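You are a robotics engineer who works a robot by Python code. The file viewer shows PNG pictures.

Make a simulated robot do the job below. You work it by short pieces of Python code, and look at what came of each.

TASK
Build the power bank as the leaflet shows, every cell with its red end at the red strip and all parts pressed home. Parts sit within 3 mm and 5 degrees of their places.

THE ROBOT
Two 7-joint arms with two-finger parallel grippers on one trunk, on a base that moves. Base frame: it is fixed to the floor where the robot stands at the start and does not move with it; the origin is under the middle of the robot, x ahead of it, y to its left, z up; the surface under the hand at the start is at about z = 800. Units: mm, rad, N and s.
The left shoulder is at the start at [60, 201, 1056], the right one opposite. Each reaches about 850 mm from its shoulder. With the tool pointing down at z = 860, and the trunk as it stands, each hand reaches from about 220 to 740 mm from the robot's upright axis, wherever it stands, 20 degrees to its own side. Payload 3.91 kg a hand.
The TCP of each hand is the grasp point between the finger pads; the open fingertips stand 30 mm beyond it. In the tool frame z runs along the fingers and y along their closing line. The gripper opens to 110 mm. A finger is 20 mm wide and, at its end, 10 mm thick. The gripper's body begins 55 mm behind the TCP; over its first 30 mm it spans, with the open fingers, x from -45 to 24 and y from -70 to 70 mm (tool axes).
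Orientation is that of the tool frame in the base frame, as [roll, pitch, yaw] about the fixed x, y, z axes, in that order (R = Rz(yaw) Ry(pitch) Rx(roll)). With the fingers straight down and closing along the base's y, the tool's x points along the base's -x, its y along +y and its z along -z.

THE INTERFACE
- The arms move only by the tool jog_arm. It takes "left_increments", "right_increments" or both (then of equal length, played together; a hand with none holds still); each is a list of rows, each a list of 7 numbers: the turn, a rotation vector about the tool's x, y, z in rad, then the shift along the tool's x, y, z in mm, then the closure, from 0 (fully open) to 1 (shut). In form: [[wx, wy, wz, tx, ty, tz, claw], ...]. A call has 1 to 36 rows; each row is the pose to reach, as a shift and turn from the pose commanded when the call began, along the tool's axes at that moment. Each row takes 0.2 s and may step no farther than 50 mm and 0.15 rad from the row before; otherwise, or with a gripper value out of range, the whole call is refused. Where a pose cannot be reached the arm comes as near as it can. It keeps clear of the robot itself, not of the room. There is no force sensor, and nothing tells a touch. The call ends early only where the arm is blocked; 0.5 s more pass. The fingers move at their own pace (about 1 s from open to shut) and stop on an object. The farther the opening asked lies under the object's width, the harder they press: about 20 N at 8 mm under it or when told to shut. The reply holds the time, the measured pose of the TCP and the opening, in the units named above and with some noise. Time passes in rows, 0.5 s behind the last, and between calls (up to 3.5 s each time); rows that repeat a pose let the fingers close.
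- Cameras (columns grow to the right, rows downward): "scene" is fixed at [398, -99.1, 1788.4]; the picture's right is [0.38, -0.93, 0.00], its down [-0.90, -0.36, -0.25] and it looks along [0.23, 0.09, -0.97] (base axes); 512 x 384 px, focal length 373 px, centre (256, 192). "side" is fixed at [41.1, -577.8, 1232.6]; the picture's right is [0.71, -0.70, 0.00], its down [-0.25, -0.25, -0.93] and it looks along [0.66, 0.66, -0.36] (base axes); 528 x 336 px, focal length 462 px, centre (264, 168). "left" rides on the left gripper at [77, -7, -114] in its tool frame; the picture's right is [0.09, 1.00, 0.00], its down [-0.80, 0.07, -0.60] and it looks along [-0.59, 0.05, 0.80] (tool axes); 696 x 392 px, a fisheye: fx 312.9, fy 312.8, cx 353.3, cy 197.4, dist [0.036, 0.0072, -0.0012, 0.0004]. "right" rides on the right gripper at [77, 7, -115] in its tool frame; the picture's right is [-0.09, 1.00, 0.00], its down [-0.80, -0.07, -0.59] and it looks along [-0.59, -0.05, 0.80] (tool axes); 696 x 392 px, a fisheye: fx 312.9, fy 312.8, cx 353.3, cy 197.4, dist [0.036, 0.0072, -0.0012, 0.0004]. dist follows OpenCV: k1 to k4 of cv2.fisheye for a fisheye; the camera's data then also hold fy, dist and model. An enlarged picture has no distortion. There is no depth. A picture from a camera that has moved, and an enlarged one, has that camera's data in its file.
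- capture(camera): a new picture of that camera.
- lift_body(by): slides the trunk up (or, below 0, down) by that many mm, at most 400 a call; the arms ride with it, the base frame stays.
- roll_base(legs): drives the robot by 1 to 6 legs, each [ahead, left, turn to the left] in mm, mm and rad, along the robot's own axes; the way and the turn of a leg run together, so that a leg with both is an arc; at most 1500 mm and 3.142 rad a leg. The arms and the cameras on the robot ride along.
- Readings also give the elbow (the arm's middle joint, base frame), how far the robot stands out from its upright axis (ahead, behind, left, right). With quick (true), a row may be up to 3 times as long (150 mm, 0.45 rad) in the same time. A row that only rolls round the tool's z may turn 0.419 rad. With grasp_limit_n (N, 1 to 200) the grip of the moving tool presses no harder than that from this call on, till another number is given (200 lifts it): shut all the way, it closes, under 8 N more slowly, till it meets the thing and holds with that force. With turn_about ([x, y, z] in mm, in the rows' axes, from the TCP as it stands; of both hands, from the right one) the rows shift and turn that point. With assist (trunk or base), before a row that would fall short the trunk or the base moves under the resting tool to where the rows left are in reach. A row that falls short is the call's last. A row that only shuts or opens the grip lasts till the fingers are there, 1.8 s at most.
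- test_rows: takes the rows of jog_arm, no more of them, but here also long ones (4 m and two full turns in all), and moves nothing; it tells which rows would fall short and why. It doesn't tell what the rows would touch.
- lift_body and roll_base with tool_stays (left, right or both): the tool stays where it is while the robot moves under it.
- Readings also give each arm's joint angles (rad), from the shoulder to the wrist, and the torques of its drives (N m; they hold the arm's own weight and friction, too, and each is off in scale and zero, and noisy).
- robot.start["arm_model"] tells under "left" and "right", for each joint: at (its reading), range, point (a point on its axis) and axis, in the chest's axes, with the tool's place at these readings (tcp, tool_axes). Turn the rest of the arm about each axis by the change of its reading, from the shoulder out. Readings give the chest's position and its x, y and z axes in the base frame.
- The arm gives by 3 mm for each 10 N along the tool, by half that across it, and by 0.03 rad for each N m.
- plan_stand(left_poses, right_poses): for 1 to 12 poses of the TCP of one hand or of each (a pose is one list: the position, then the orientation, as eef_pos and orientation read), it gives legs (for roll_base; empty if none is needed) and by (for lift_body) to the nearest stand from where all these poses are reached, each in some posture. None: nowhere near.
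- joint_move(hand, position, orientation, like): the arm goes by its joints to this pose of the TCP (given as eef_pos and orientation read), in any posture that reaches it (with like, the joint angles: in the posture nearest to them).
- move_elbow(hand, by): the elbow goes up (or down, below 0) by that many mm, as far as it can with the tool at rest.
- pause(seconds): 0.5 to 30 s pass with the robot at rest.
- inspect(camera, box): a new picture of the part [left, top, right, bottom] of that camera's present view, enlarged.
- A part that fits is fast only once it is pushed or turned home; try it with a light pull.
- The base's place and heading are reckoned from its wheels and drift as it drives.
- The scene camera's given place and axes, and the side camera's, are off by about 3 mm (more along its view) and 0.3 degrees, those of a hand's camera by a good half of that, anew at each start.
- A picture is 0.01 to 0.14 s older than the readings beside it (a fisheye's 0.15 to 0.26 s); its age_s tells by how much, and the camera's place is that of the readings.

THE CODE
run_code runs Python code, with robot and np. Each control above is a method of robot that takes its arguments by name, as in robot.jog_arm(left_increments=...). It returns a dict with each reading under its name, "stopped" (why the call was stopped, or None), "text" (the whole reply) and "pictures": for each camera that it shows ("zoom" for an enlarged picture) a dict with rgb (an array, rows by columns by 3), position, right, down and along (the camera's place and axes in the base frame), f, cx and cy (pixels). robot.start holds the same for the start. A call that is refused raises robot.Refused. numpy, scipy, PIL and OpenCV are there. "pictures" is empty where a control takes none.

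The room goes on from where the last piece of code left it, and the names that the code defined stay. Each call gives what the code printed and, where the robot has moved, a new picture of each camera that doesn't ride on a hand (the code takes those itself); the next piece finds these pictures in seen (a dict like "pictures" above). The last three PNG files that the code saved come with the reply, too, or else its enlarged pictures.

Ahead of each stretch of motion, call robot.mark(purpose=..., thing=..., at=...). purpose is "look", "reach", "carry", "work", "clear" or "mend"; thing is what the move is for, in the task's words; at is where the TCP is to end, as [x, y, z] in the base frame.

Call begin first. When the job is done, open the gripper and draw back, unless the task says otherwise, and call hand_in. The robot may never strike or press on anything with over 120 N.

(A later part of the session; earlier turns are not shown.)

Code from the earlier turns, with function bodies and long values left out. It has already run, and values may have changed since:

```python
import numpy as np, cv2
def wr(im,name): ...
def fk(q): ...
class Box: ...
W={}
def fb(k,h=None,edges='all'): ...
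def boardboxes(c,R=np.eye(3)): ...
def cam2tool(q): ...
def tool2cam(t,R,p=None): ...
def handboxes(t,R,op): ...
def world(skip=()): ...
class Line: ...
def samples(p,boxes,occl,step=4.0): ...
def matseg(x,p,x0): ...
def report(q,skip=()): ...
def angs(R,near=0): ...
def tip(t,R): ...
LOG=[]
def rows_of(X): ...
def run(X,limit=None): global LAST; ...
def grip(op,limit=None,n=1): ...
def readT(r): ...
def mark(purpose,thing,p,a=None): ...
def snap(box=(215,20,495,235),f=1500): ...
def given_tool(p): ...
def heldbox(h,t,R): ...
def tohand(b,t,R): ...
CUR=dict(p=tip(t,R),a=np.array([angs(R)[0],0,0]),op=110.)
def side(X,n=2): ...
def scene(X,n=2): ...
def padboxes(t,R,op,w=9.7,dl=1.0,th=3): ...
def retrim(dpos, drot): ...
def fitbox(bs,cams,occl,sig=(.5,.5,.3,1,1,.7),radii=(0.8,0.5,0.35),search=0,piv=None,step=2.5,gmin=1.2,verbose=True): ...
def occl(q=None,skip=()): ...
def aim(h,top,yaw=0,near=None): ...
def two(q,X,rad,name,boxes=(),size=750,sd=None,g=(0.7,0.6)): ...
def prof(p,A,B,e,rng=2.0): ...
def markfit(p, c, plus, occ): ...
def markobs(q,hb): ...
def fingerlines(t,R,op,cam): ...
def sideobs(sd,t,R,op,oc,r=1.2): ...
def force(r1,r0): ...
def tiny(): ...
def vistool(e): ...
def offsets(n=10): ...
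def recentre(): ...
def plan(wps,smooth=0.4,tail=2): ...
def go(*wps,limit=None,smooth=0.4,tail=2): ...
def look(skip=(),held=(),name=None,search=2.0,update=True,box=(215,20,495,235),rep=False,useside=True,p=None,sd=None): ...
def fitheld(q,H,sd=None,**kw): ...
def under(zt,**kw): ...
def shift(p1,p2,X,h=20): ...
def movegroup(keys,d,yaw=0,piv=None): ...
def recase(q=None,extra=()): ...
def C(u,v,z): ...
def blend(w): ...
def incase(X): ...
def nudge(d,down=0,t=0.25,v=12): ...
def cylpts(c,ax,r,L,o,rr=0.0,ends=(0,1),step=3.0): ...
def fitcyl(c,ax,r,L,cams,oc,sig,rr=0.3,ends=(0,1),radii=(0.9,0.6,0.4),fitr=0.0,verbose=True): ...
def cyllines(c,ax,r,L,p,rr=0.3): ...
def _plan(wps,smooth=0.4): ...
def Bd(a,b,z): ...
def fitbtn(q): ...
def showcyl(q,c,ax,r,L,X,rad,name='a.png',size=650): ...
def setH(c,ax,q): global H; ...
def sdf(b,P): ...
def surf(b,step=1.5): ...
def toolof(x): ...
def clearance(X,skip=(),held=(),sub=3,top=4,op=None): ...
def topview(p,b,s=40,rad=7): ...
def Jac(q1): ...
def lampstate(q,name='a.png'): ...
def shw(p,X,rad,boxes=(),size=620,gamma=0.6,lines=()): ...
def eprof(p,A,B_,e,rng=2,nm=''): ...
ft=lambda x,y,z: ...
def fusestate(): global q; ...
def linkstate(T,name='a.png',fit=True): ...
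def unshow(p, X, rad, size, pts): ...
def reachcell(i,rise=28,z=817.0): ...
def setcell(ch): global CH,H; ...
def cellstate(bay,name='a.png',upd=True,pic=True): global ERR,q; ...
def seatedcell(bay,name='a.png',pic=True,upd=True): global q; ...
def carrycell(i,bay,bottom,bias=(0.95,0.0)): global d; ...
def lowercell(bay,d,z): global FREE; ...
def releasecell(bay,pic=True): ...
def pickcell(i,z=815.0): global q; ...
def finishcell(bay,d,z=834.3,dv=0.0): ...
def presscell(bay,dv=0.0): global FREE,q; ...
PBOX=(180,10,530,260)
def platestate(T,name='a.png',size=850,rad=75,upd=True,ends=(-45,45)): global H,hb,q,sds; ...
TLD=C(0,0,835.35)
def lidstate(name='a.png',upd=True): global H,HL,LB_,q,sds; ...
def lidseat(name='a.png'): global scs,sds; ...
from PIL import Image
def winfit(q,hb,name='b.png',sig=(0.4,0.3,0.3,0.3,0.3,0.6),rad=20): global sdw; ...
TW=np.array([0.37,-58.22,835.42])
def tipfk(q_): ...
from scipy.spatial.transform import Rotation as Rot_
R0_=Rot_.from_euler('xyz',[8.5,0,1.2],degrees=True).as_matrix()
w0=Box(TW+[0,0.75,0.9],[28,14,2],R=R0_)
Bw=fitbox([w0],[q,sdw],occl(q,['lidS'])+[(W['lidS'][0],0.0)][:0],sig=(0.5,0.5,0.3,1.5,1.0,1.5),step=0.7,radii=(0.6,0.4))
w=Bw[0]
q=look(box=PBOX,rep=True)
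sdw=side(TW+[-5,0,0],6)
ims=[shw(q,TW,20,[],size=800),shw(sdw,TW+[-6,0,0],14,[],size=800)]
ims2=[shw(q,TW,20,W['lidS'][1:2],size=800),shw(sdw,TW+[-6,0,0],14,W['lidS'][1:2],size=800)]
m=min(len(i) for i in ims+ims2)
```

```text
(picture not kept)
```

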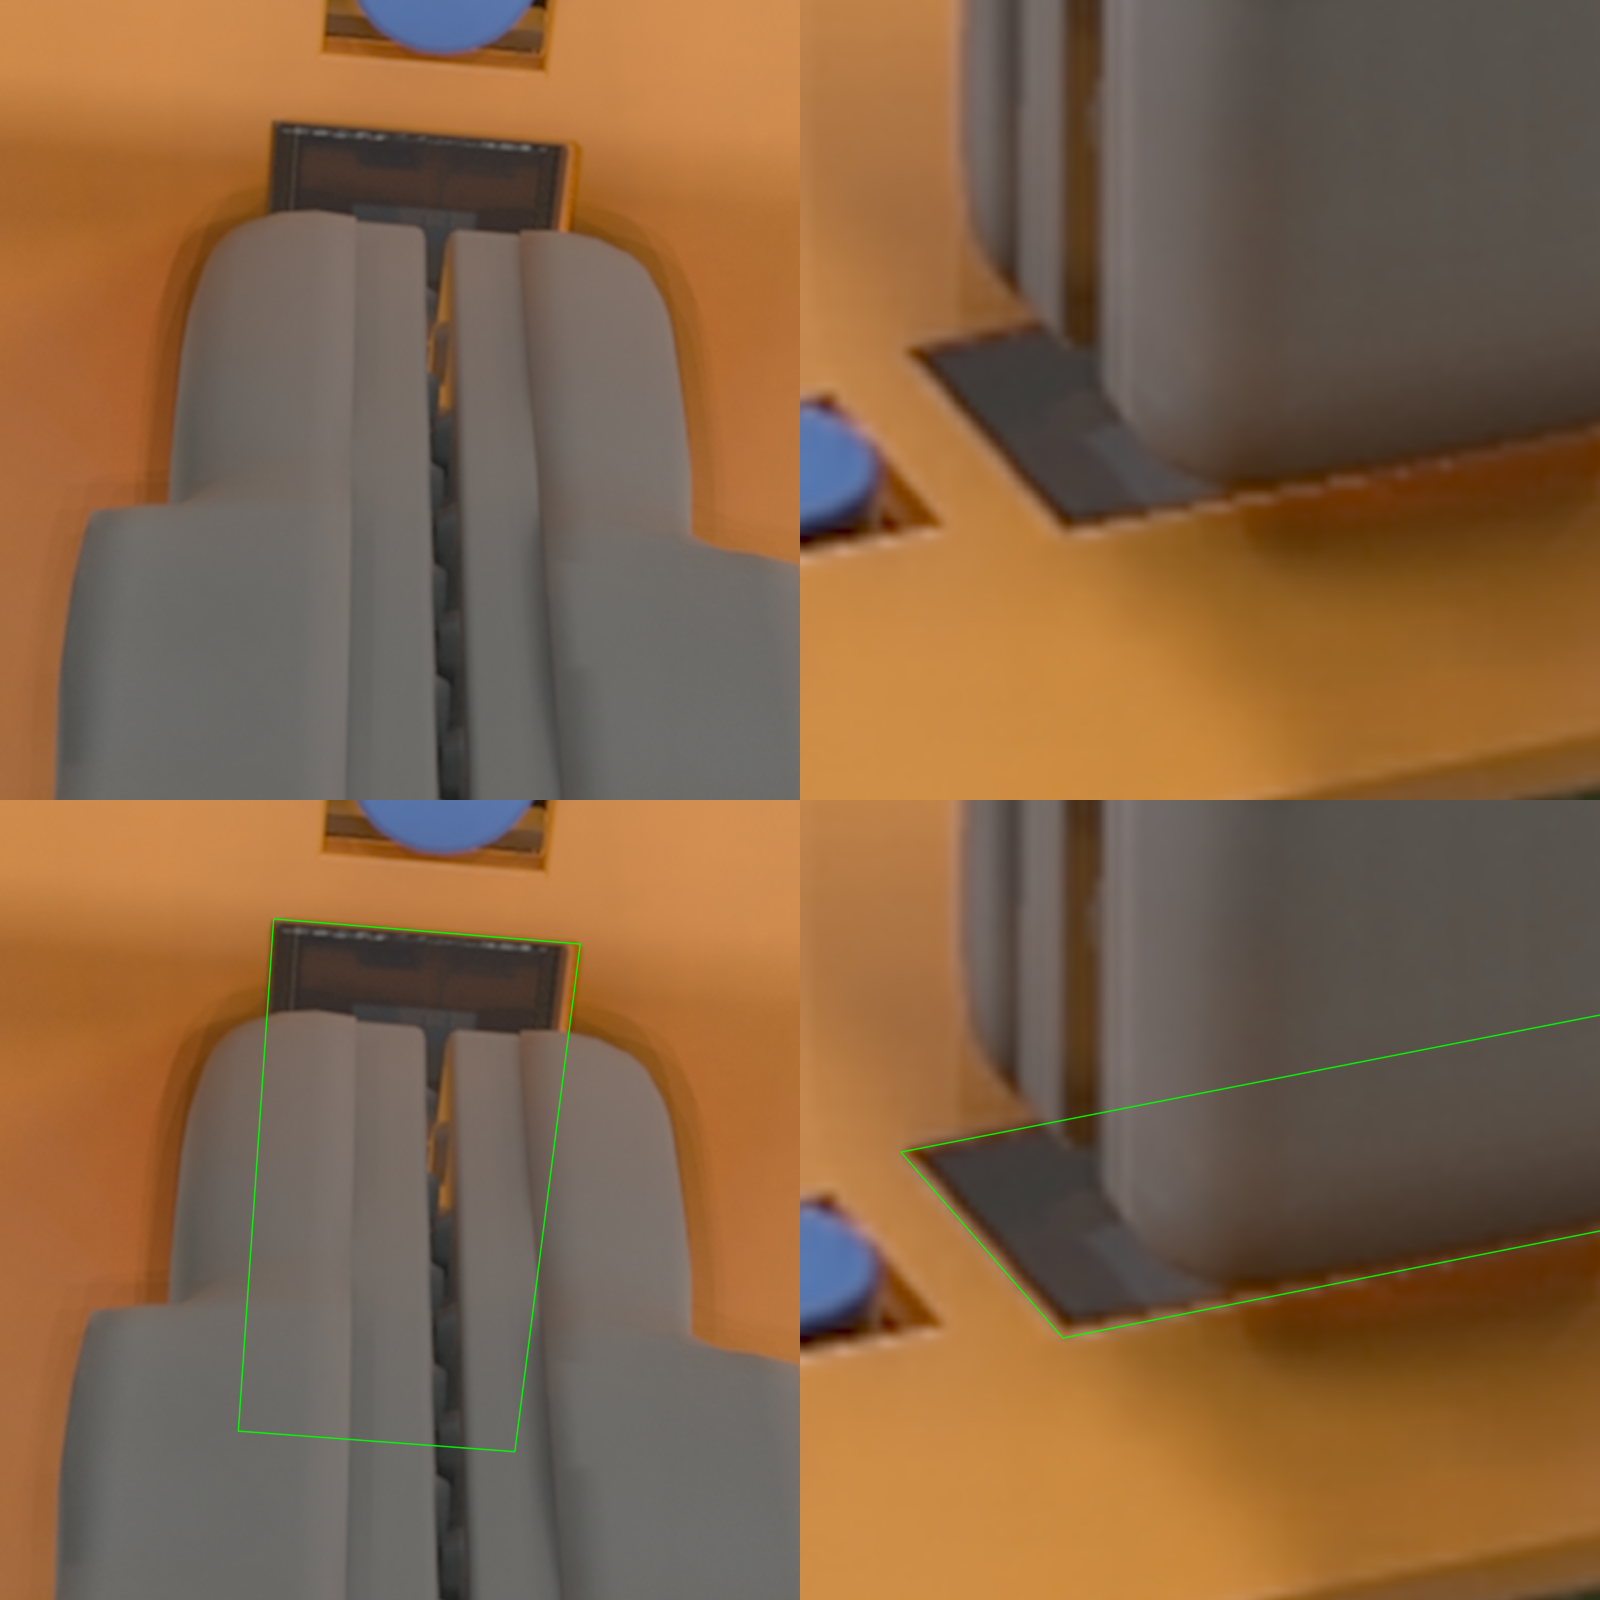

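```python
for tx in (3.5,-3.5):
    t_,R_=toolof(np.r_[0.4,-51.8,837.9,0,tx,0,3]); print(tx,R_.round(3).tolist())
    tipc=t_+30*R_[:,2]; print(' edge +y',(tipc+11*R_[:,1]).round(2),' edge -y',(tipc-11*R_[:,1]).round(2))
print(CUR)
```

```text
3.5 [[-1.0, 0.0, 0.0], [0.0, 0.998, -0.061], [0.0, -0.061, -0.998]]
 edge +y [  0.4  -40.82 837.23]  edge -y [  0.4  -62.78 838.57]
-3.5 [[-1.0, 0.0, 0.0], [0.0, 0.998, 0.061], [0.0, 0.061, -0.998]]
 edge +y [  0.4  -40.82 838.57]  edge -y [  0.4  -62.78 837.23]
{'p': array([  0.11, -57.5 , 836.67]), 'a': array([-0.16,  0.07, -0.08]), 'op': 3.0, 'opm': 2.1}
at 307 s; pictures: none, as the robot has not moved
```

```python
RF=LOG[-1]['r']
ap=np.array([0,-3.5,0.])
mark('work','window',np.array([0.6,-52.0,835.8]),ap)
X=plan([dict(p=np.array([0.6,-52.0,838.0]),a=ap,t=0.5),dict(p=np.array([0.6,-52.0,825.2]),v=14)],0.2,2); X[:,6]=3
print(X.round(2))
run(X,limit=200)
print('force',force(LOG[-1]['r'],RF))
q=under(835.8,box=PBOX,rep=True)
sdw=side(TW+[-5,0,0],6)
ims=[shw(q,TW,20,[],size=800),shw(sdw,TW+[-6,0,0],14,[],size=800)]
ims2=[shw(q,TW,20,W['lidS'][1:2],size=800),shw(sdw,TW+[-6,0,0],14,W['lidS'][1:2],size=800)]
m=min(len(i) for i in ims+ims2); wr(np.vstack([np.hstack([i[:m] for i in ims]),np.hstack([i[:m] for i in ims2])]),'b.png')
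```

```text
[[  0.2  -56.53 836.91  -0.13  -0.56  -0.06   3.  ]
 [  0.37 -54.58 837.38  -0.07  -1.82  -0.04   3.  ]
 [  0.54 -52.67 837.79  -0.02  -3.06  -0.01   3.  ]
 [  0.6  -52.   836.34   0.    -3.5   -0.     3.  ]
 [  0.6  -52.   833.86   0.    -3.5   -0.     3.  ]
 [  0.6  -52.   831.39   0.    -3.5   -0.     3.  ]
 [  0.6  -52.   828.91   0.    -3.5   -0.     3.  ]
 [  0.6  -52.   826.44   0.    -3.5   -0.     3.  ]
 [  0.6  -52.   825.2    0.    -3.5    0.     3.  ]
 [  0.6  -52.   825.2    0.    -3.5    0.     3.  ]
 [  0.6  -52.   825.2    0.    -3.5    0.     3.  ]]
11 rows, t=309.4 stopped: None | aim [  0.6 -52.  825.2] [ 0.  -3.5  0. ] | read [  3.4  -55.83 836.16] [-0.12 -3.47 -0.23] open 1.5 chest z 1054.8 torq [-1.23, -2.43, 0.52, -0.37, 0.28, -0.82, 0.03]
force [-2.62  2.57 31.93]
edges 129 med 0.07 | side dz -0.40 per line [(0, 1.0), (2, -0.4)]
SEEN tip [  0.38 -53.46 835.58] ang [-0.13 -3.27 -0.38] | minus aim [-0.22 -1.46 -0.22] [-0.13  0.23 -0.38] | minus cmd [-3.29  0.86 11.06]
mat(27) [-0.07  0.11]; case(20) [-0.05 -0.  ]; nests(16) [ 0.11 -0.03]; lidS(66) [ 0.05 -0.07]
force [-3.33  2.1  34.19]
at 309 s; pictures: scene, side, a.png, b.png
```

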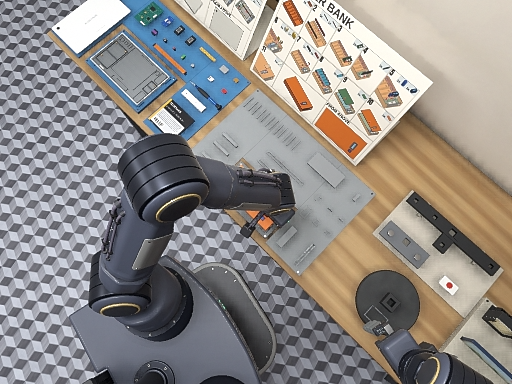

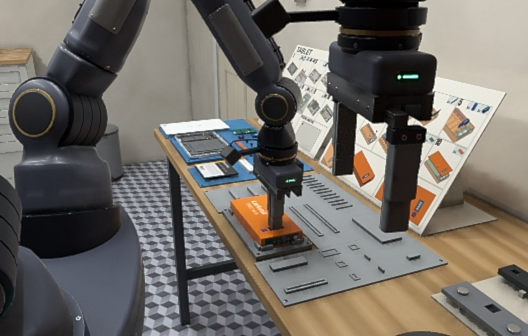

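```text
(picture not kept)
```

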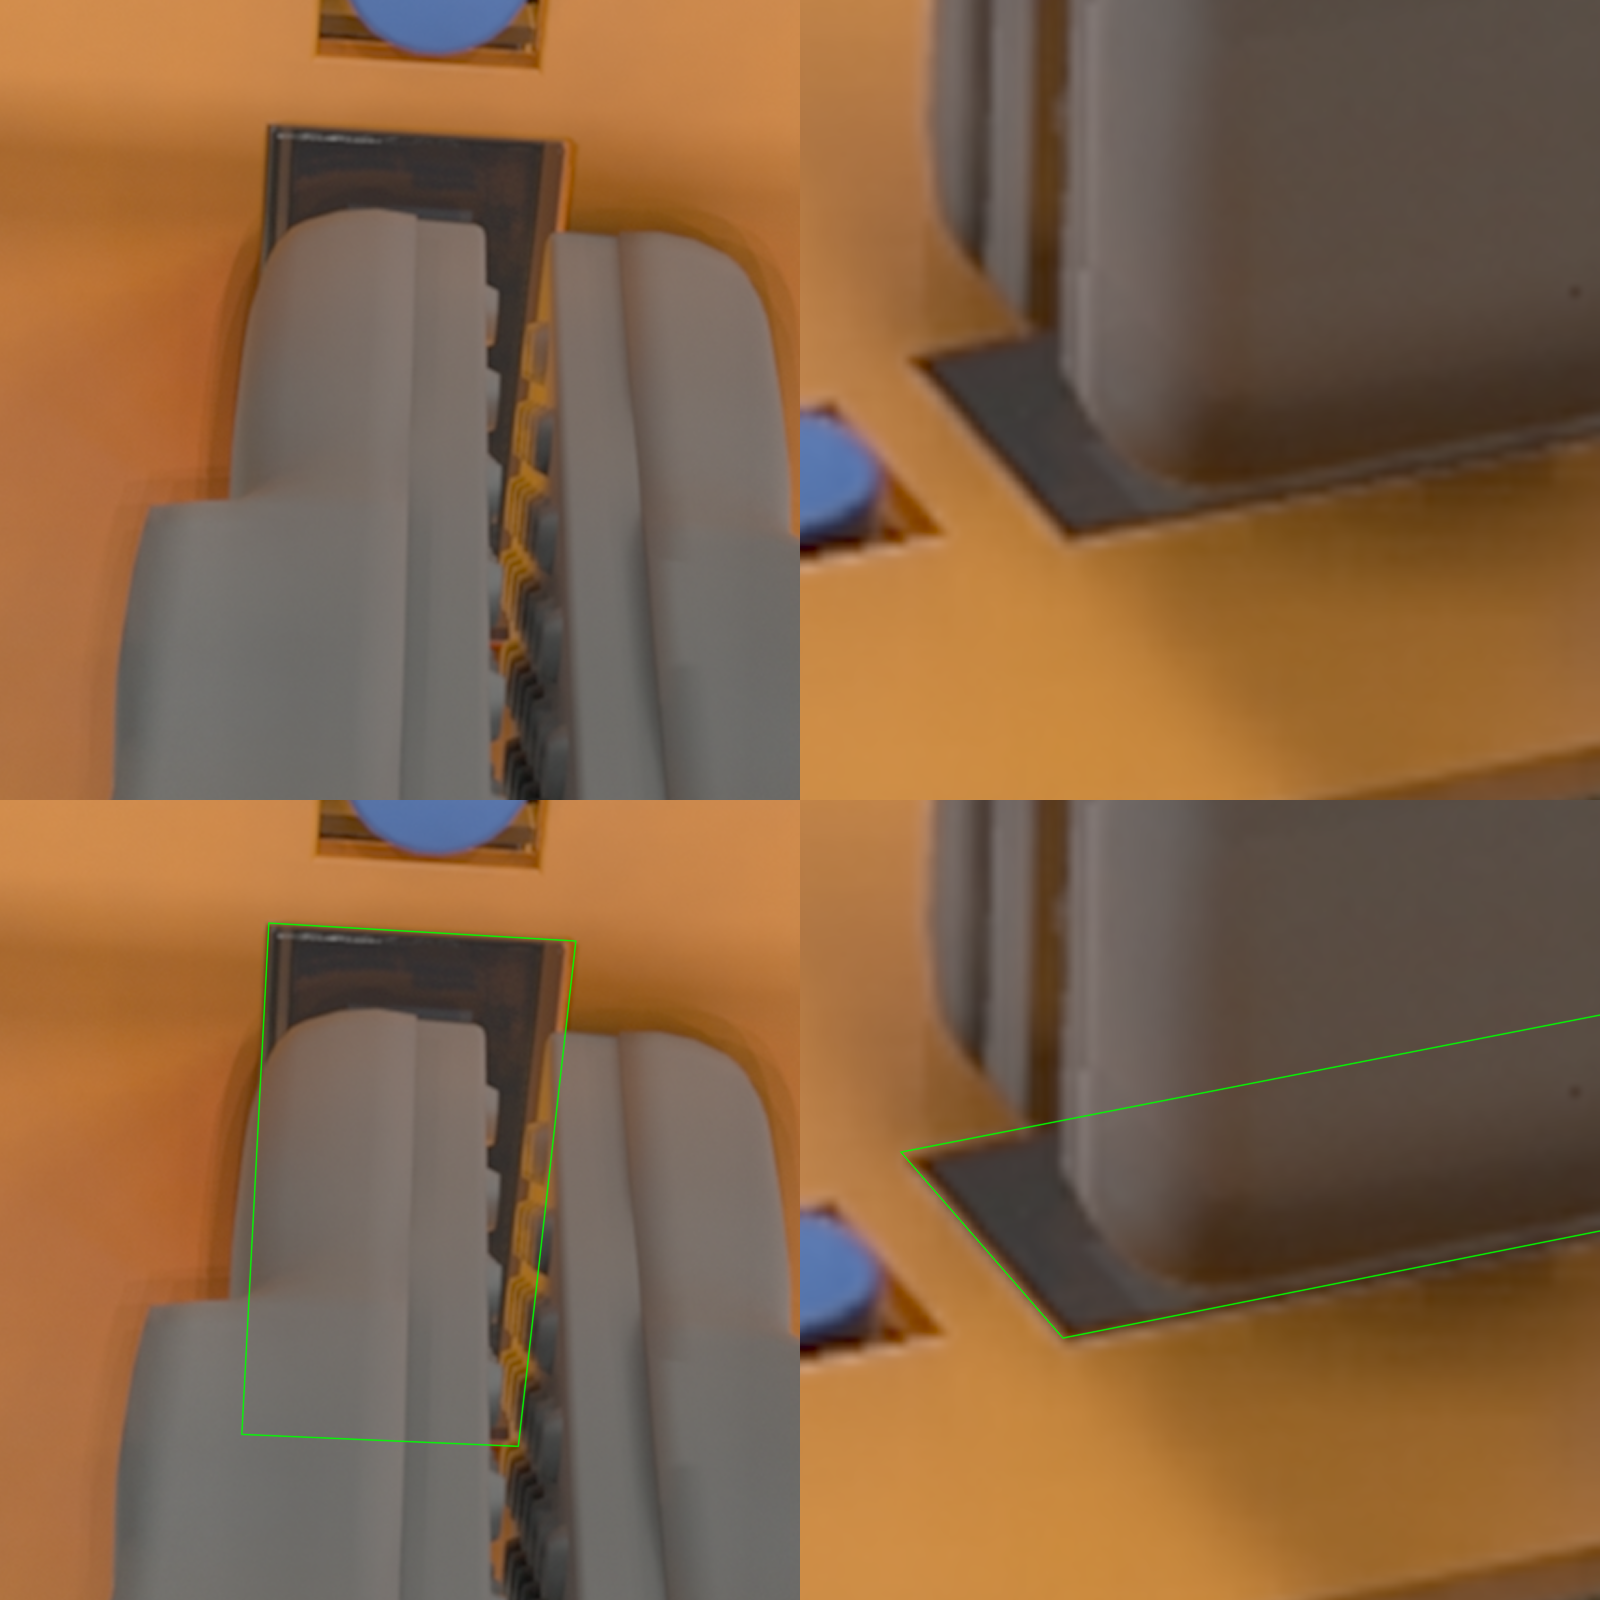

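```python
def handzoom(box,n=4):
    ims=[robot.inspect(camera='left',box=box)['pictures']['zoom']['rgb'].astype(float) for _ in range(n)]
    return np.mean(ims,0)
im=shw(q,TW+[-11,0,0],10,[],size=1000)
wr(im,'b.png')
```

```text
at 309 s; pictures: b.png
```

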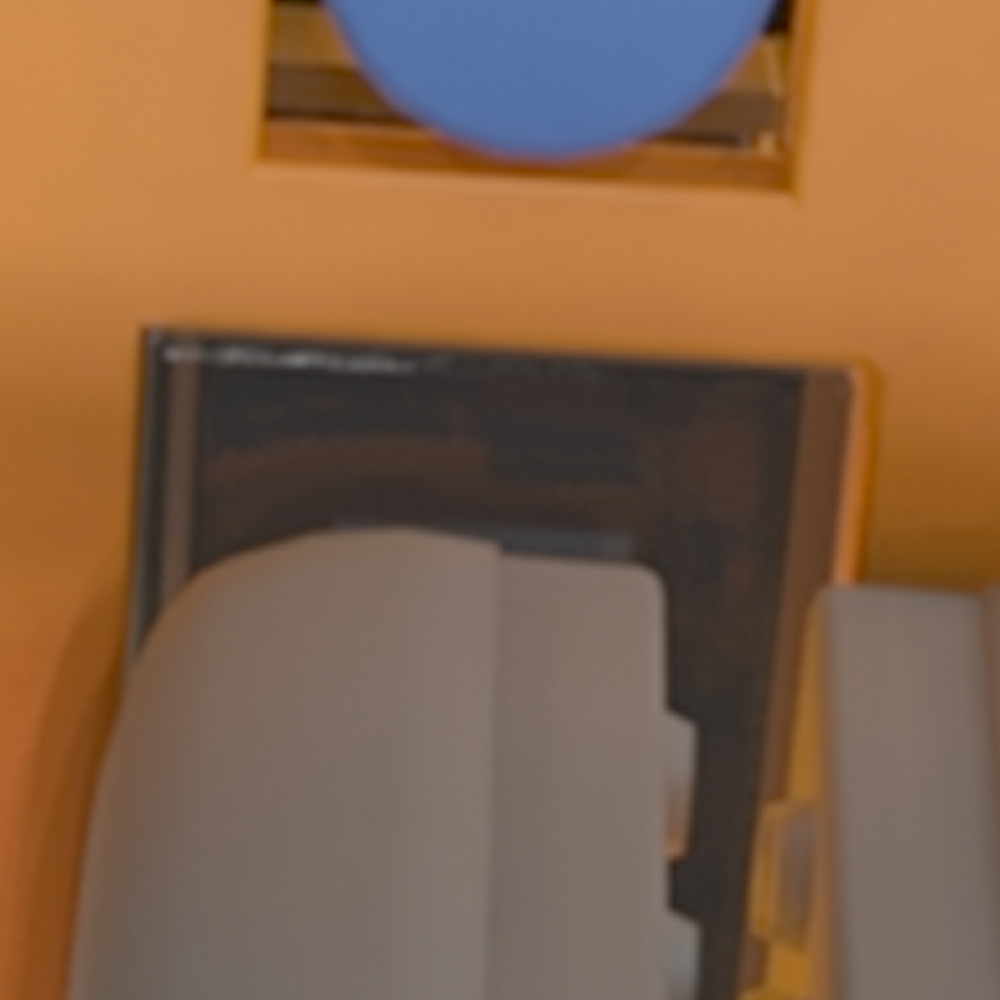

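```python
recentre(); print(CUR)
mark('clear','window',np.array([-30,-30,930.]),np.array([0,0,0.]))
X=plan([dict(dz=15,v=45),dict(p=np.array([-2,-56,856.]),a=np.array([0,0,0.]),op=60,v=50)],0.25,2)
X[:3,6]=3; X[3:,6]=60
print(X.round(1))
run(X)
q=look(box=PBOX,rep=True)
im=shw(q,TW,18,[],size=1100)
sdw=side(TW+[-5,0,0],6)
im2=shw(sdw,TW+[-4,0,0],24,[],size=1100)
m=min(len(im),len(im2)); wr(np.hstack([im[:m],im2[:m]]),'b.png')
```

```text
{'p': array([  0.86, -52.78, 824.45]), 'a': array([ 0.  , -3.34, -0.18]), 'op': 3.0, 'opm': 1.5}
[[  0.9 -52.8 827.6   0.   -3.3  -0.2   3. ]
 [  0.8 -52.8 835.4   0.   -3.3  -0.2   3. ]
 [  0.1 -53.6 843.8   0.   -2.4  -0.1   3. ]
 [ -1.4 -55.3 852.3   0.   -0.7  -0.   60. ]
 [ -2.  -56.  856.    0.    0.    0.   60. ]
 [ -2.  -56.  856.    0.    0.    0.   60. ]
 [ -2.  -56.  856.    0.    0.    0.   60. ]]
7 rows, t=311.1 stopped: None | aim [ -2. -56. 856.] [0. 0. 0.] | read [ -0.65 -58.59 856.4 ] [-0.17 -0.09  0.  ] open 60.0 chest z 1054.9 torq [-3.67, -10.37, 0.61, -4.3, 0.05, 0.01, 0.04]
edges 155 med 0.06 | side dz 0.60 per line [(0, 0.65), (1, 0.65), (2, -0.15), (3, -1.2)]
SEEN tip [ -2.57 -56.74 855.25] ang [-0.17  0.2   0.08] | minus aim [-0.57 -0.74 -0.75] [-0.17  0.2   0.08] | minus cmd [-3.38  0.87 -0.81]
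mat(22) [-0.03  0.12]; case(21) [-0.07 -0.  ]; nests(30) [0.04 0.01]; lidS(82) [ 0.07 -0.04]
at 311 s; pictures: scene, side, a.png
```

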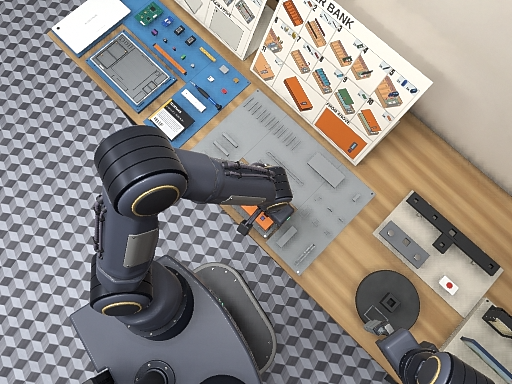

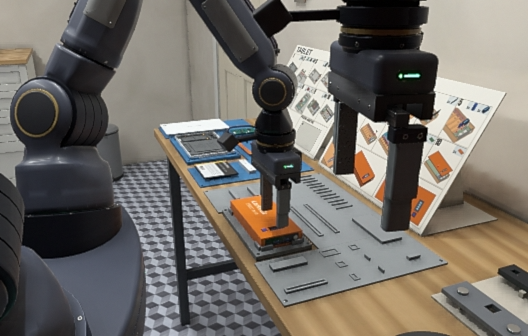

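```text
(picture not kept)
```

View /workdir/runs/start0/b.png

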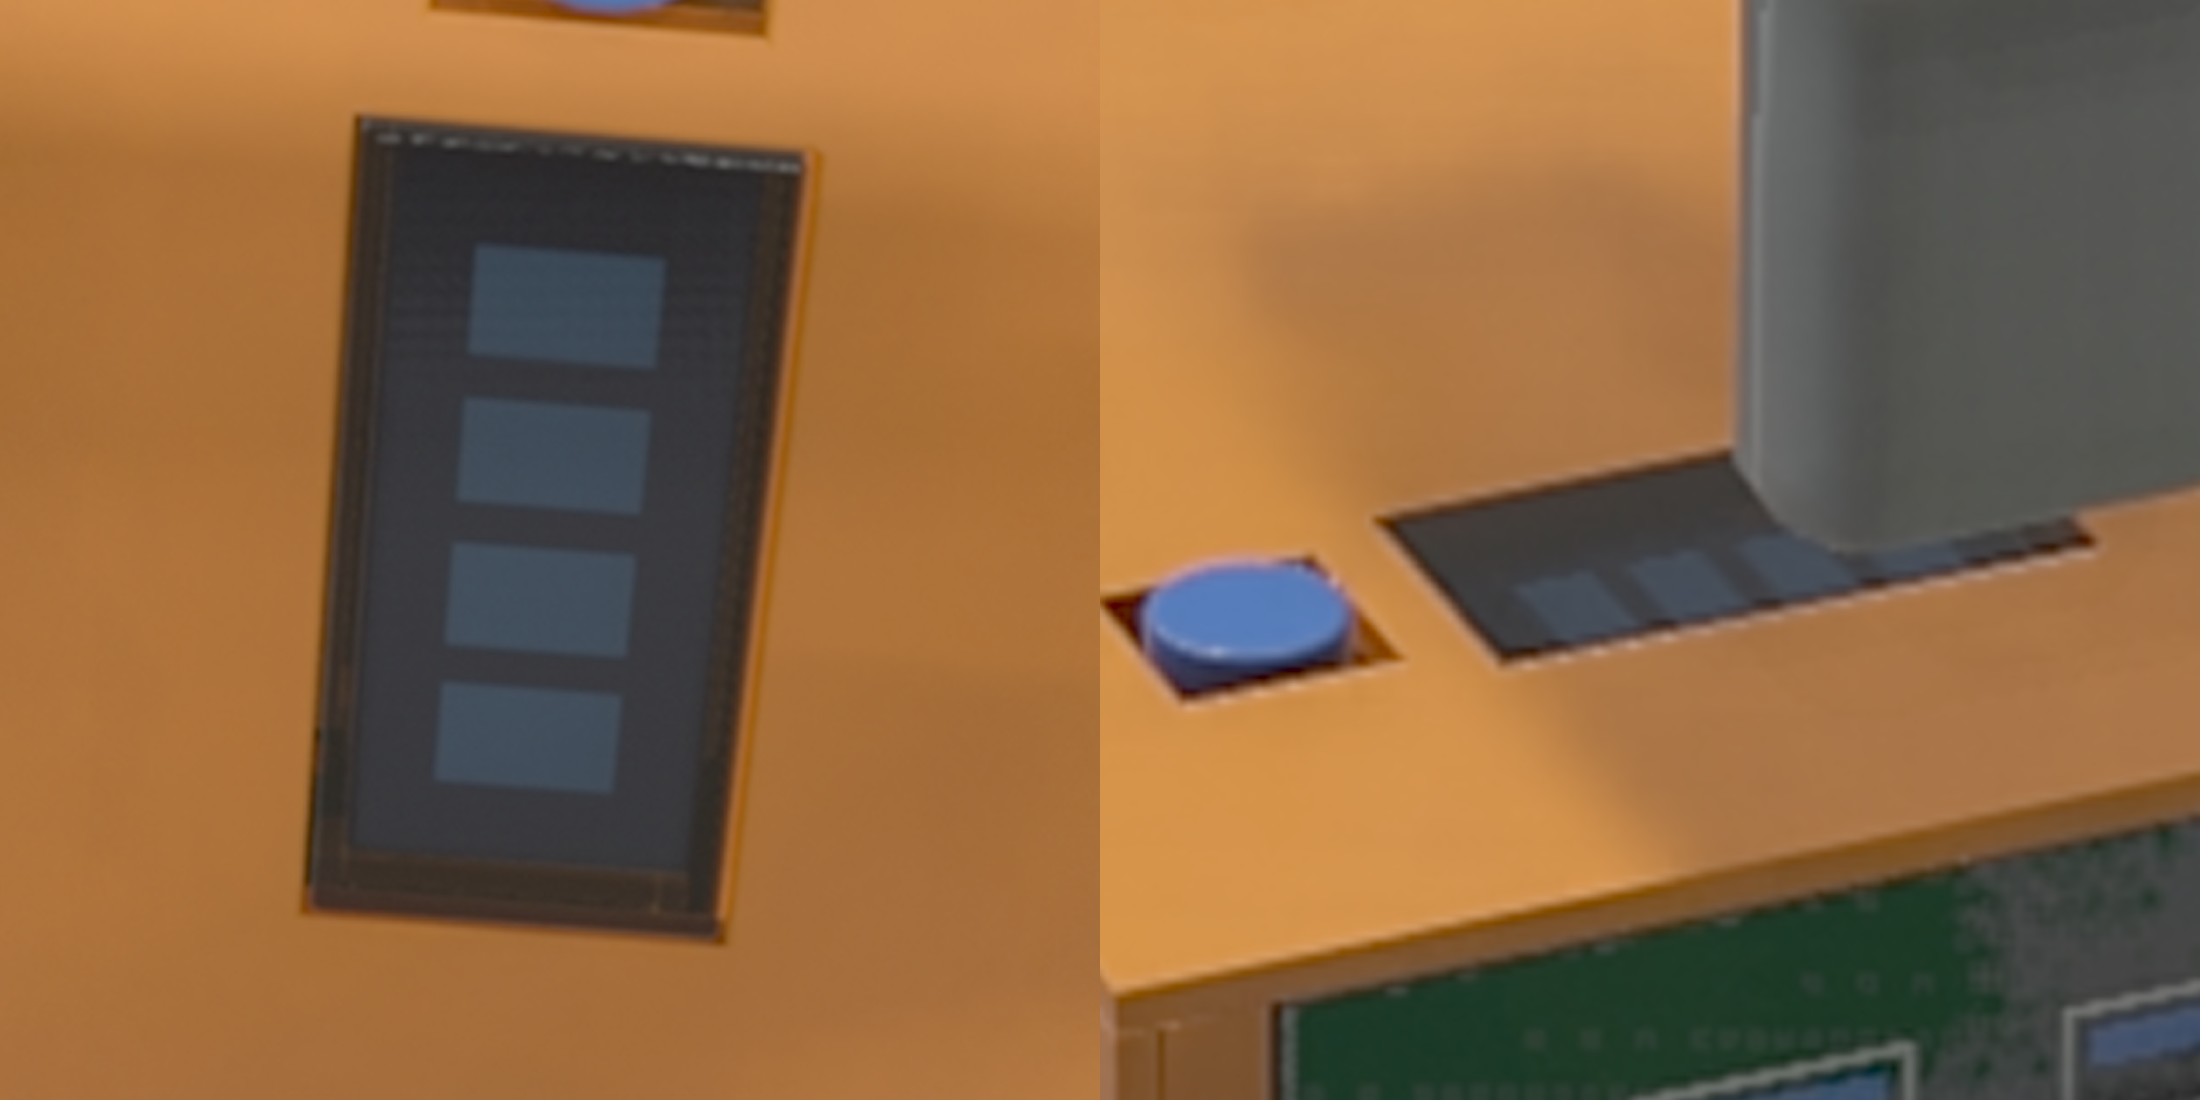

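```python
pe=np.array([-40,20,960.])
mark('clear','power bank',pe,np.array([0,0,0.]))
X=plan([dict(p=np.array([-8,-46,890.]),op=110),dict(p=pe,a=np.array([0,0,0.]),op=110)],0.4,1); X[:,6]=110
print(X.round(1)); clearance(X)
tr=robot.test_rows(left_increments=np.array(rows_of(X)).tolist())['text']; print(tr)
if 'every row is in reach' in tr:
    run(X)
    p=robot.inspect(camera='side',box=[222,188,318,264])['pictures']['zoom']; Image.fromarray(p['rgb']).resize((1056,672)).save('f1.png')
    p=robot.capture(camera='left')['pictures']['left']; Image.fromarray(p['rgb']).resize((1392,784)).save('f2.png')
    p=robot.inspect(camera='scene',box=[170,60,400,290])['pictures']['zoom']; Image.fromarray(p['rgb']).resize((1024,768)).save('f3.png')
```

```text
[[ -3.9 -54.2 863.6  -0.2   0.2   0.1 110. ]
 [ -9.  -43.9 885.9  -0.2   0.2   0.1 110. ]
 [-18.2 -24.9 912.3  -0.1   0.1   0.1 110. ]
 [-29.1  -2.5 936.2  -0.1   0.1   0.  110. ]
 [-37.2  14.2 953.9  -0.    0.    0.  110. ]
 [-40.   20.  960.    0.    0.    0.  110. ]
 [-40.   20.  960.    0.    0.    0.  110. ]]
clearance: [(('hand', 'lidS', 0), 28.0, 0), (('hand', 'padS', 0), 30.7, 0), (('hand', 'cellS3', 0), 31.9, 0), (('hand', 'cellS4', 0), 32.6, 0)]
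every row is in reach
7 rows, t=313.1 stopped: None | aim [-40.  20. 960.] [0. 0. 0.] | read [-38.37  16.69 962.8 ] [ 0.11 -0.26  0.11] open 109.7 chest z 1054.9 torq [-1.59, -4.82, 1.44, -5.9, 0.1, 0.1, 0.04]
at 313 s; pictures: scene, side, f1.png, f2.png, f3.png
```

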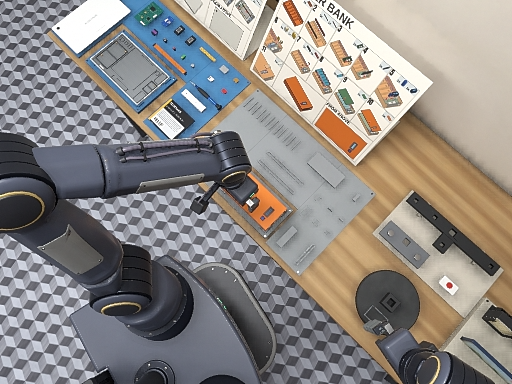

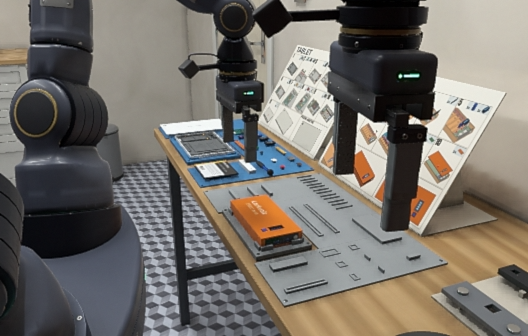

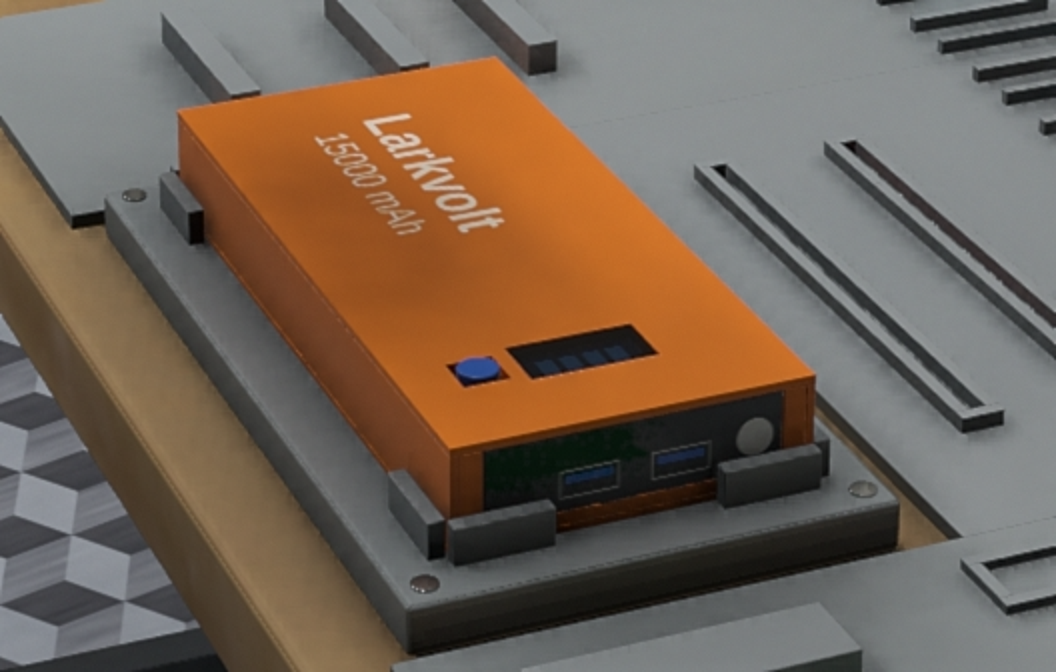

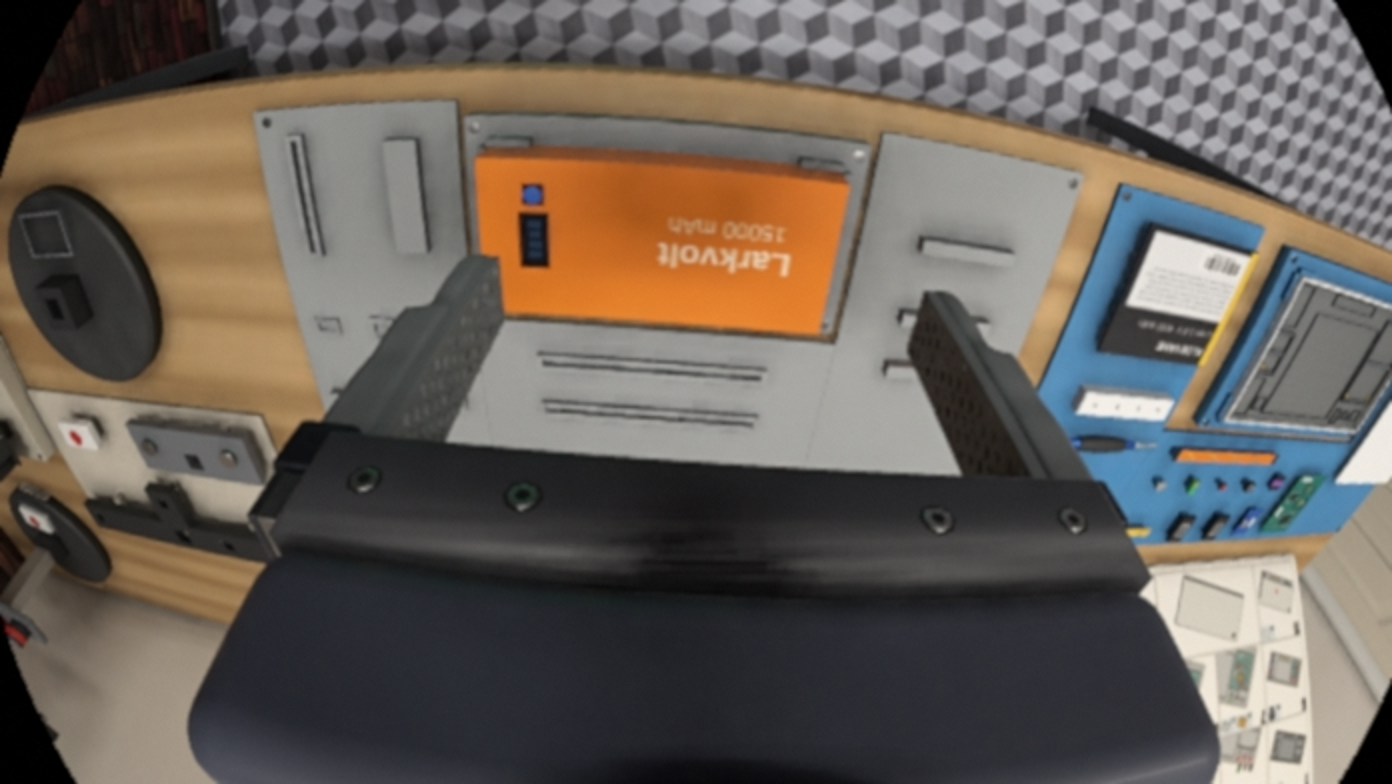

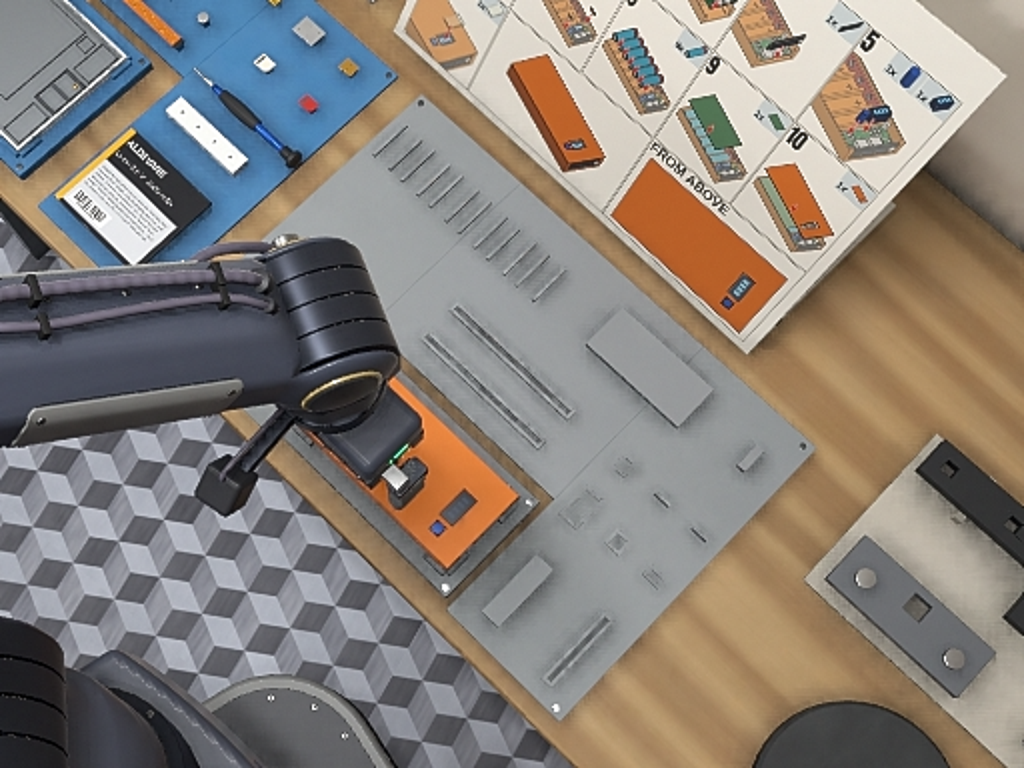

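```python
sds=[side(TLD+[0,dv,-3],n=3) for dv in (-58,50)]; scs=[scene(TLD+[0,-60,0],n=2)]
t,R=toolof(np.r_[CUR['p'],CUR['a']])
oc=occl(None,['lidS'])+[(b_,3) for b_ in handboxes(t,R,110)]
B=fitbox(W['lidS'],sds+scs,oc,sig=(0.6,0.6,0.4,0.3,0.3,0.4),step=3)
print([b_.c.round(2) for b_ in B])
ims=[shw(p_,B[1].c+[-8,0,0],45,[],size=800) for p_ in (sds[0],scs[0])]
m=min(len(i) for i in ims); wr(np.hstack([i[:m] for i in ims]),'final.png')
```

```text
fit n [111, 99, 88] med 0.02 moved [-0.07 -0.4   0.24 -0.02 -0.01 -0.02] -> top [  0.26  -0.47 835.6 ] rpy [  0.02  -0.01 -89.97]
[array([  0.26,  -0.47, 835.6 ]), array([  0.29, -58.58, 835.61]), array([-22.74, -58.6 , 835.6 ])]
at 313 s; pictures: final.png
```

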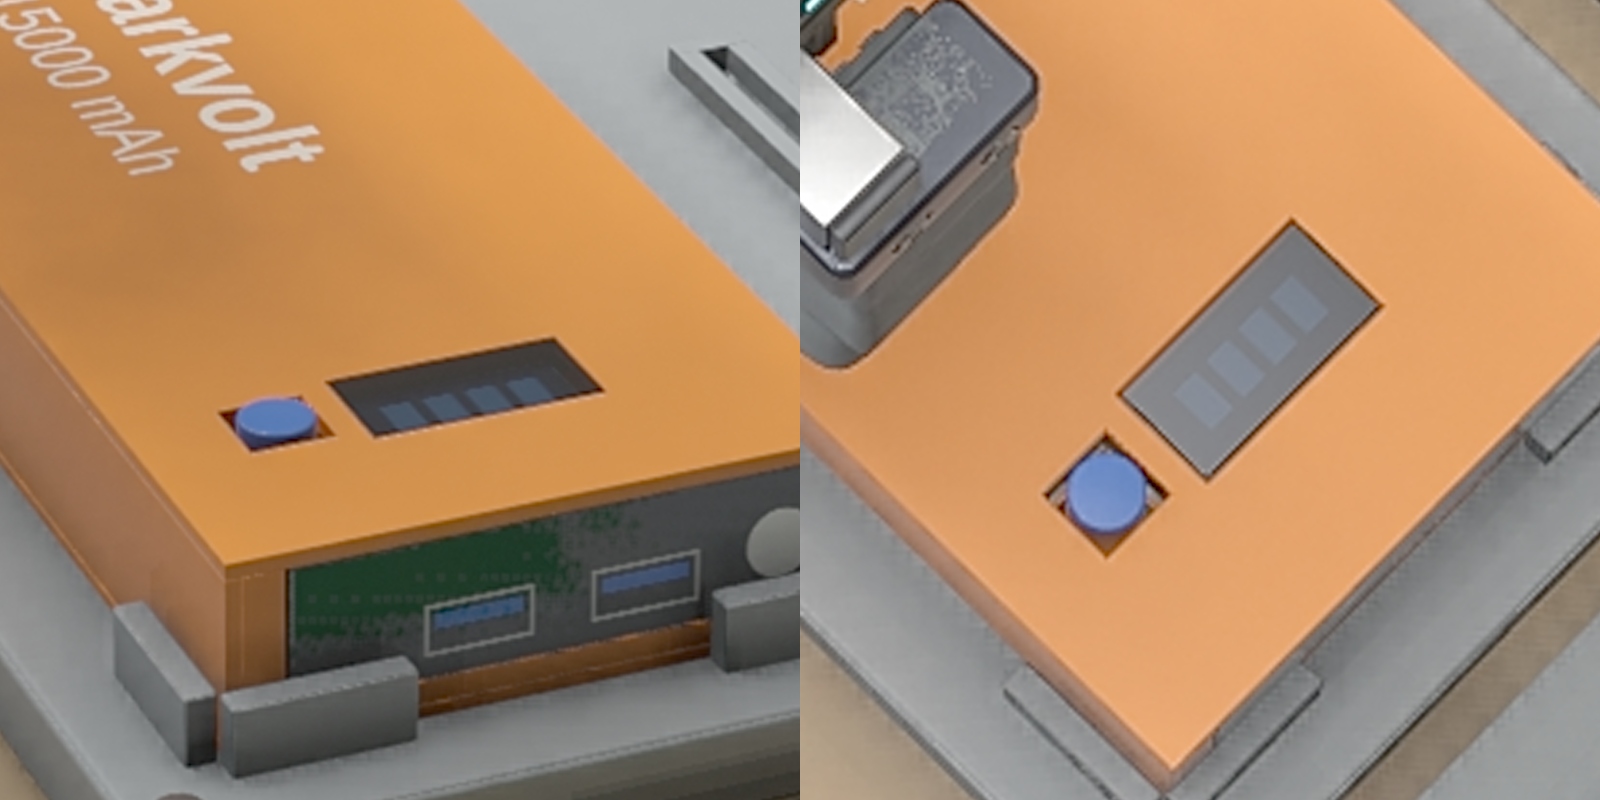

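Request:
hand_in()

```text
Handed in.
```

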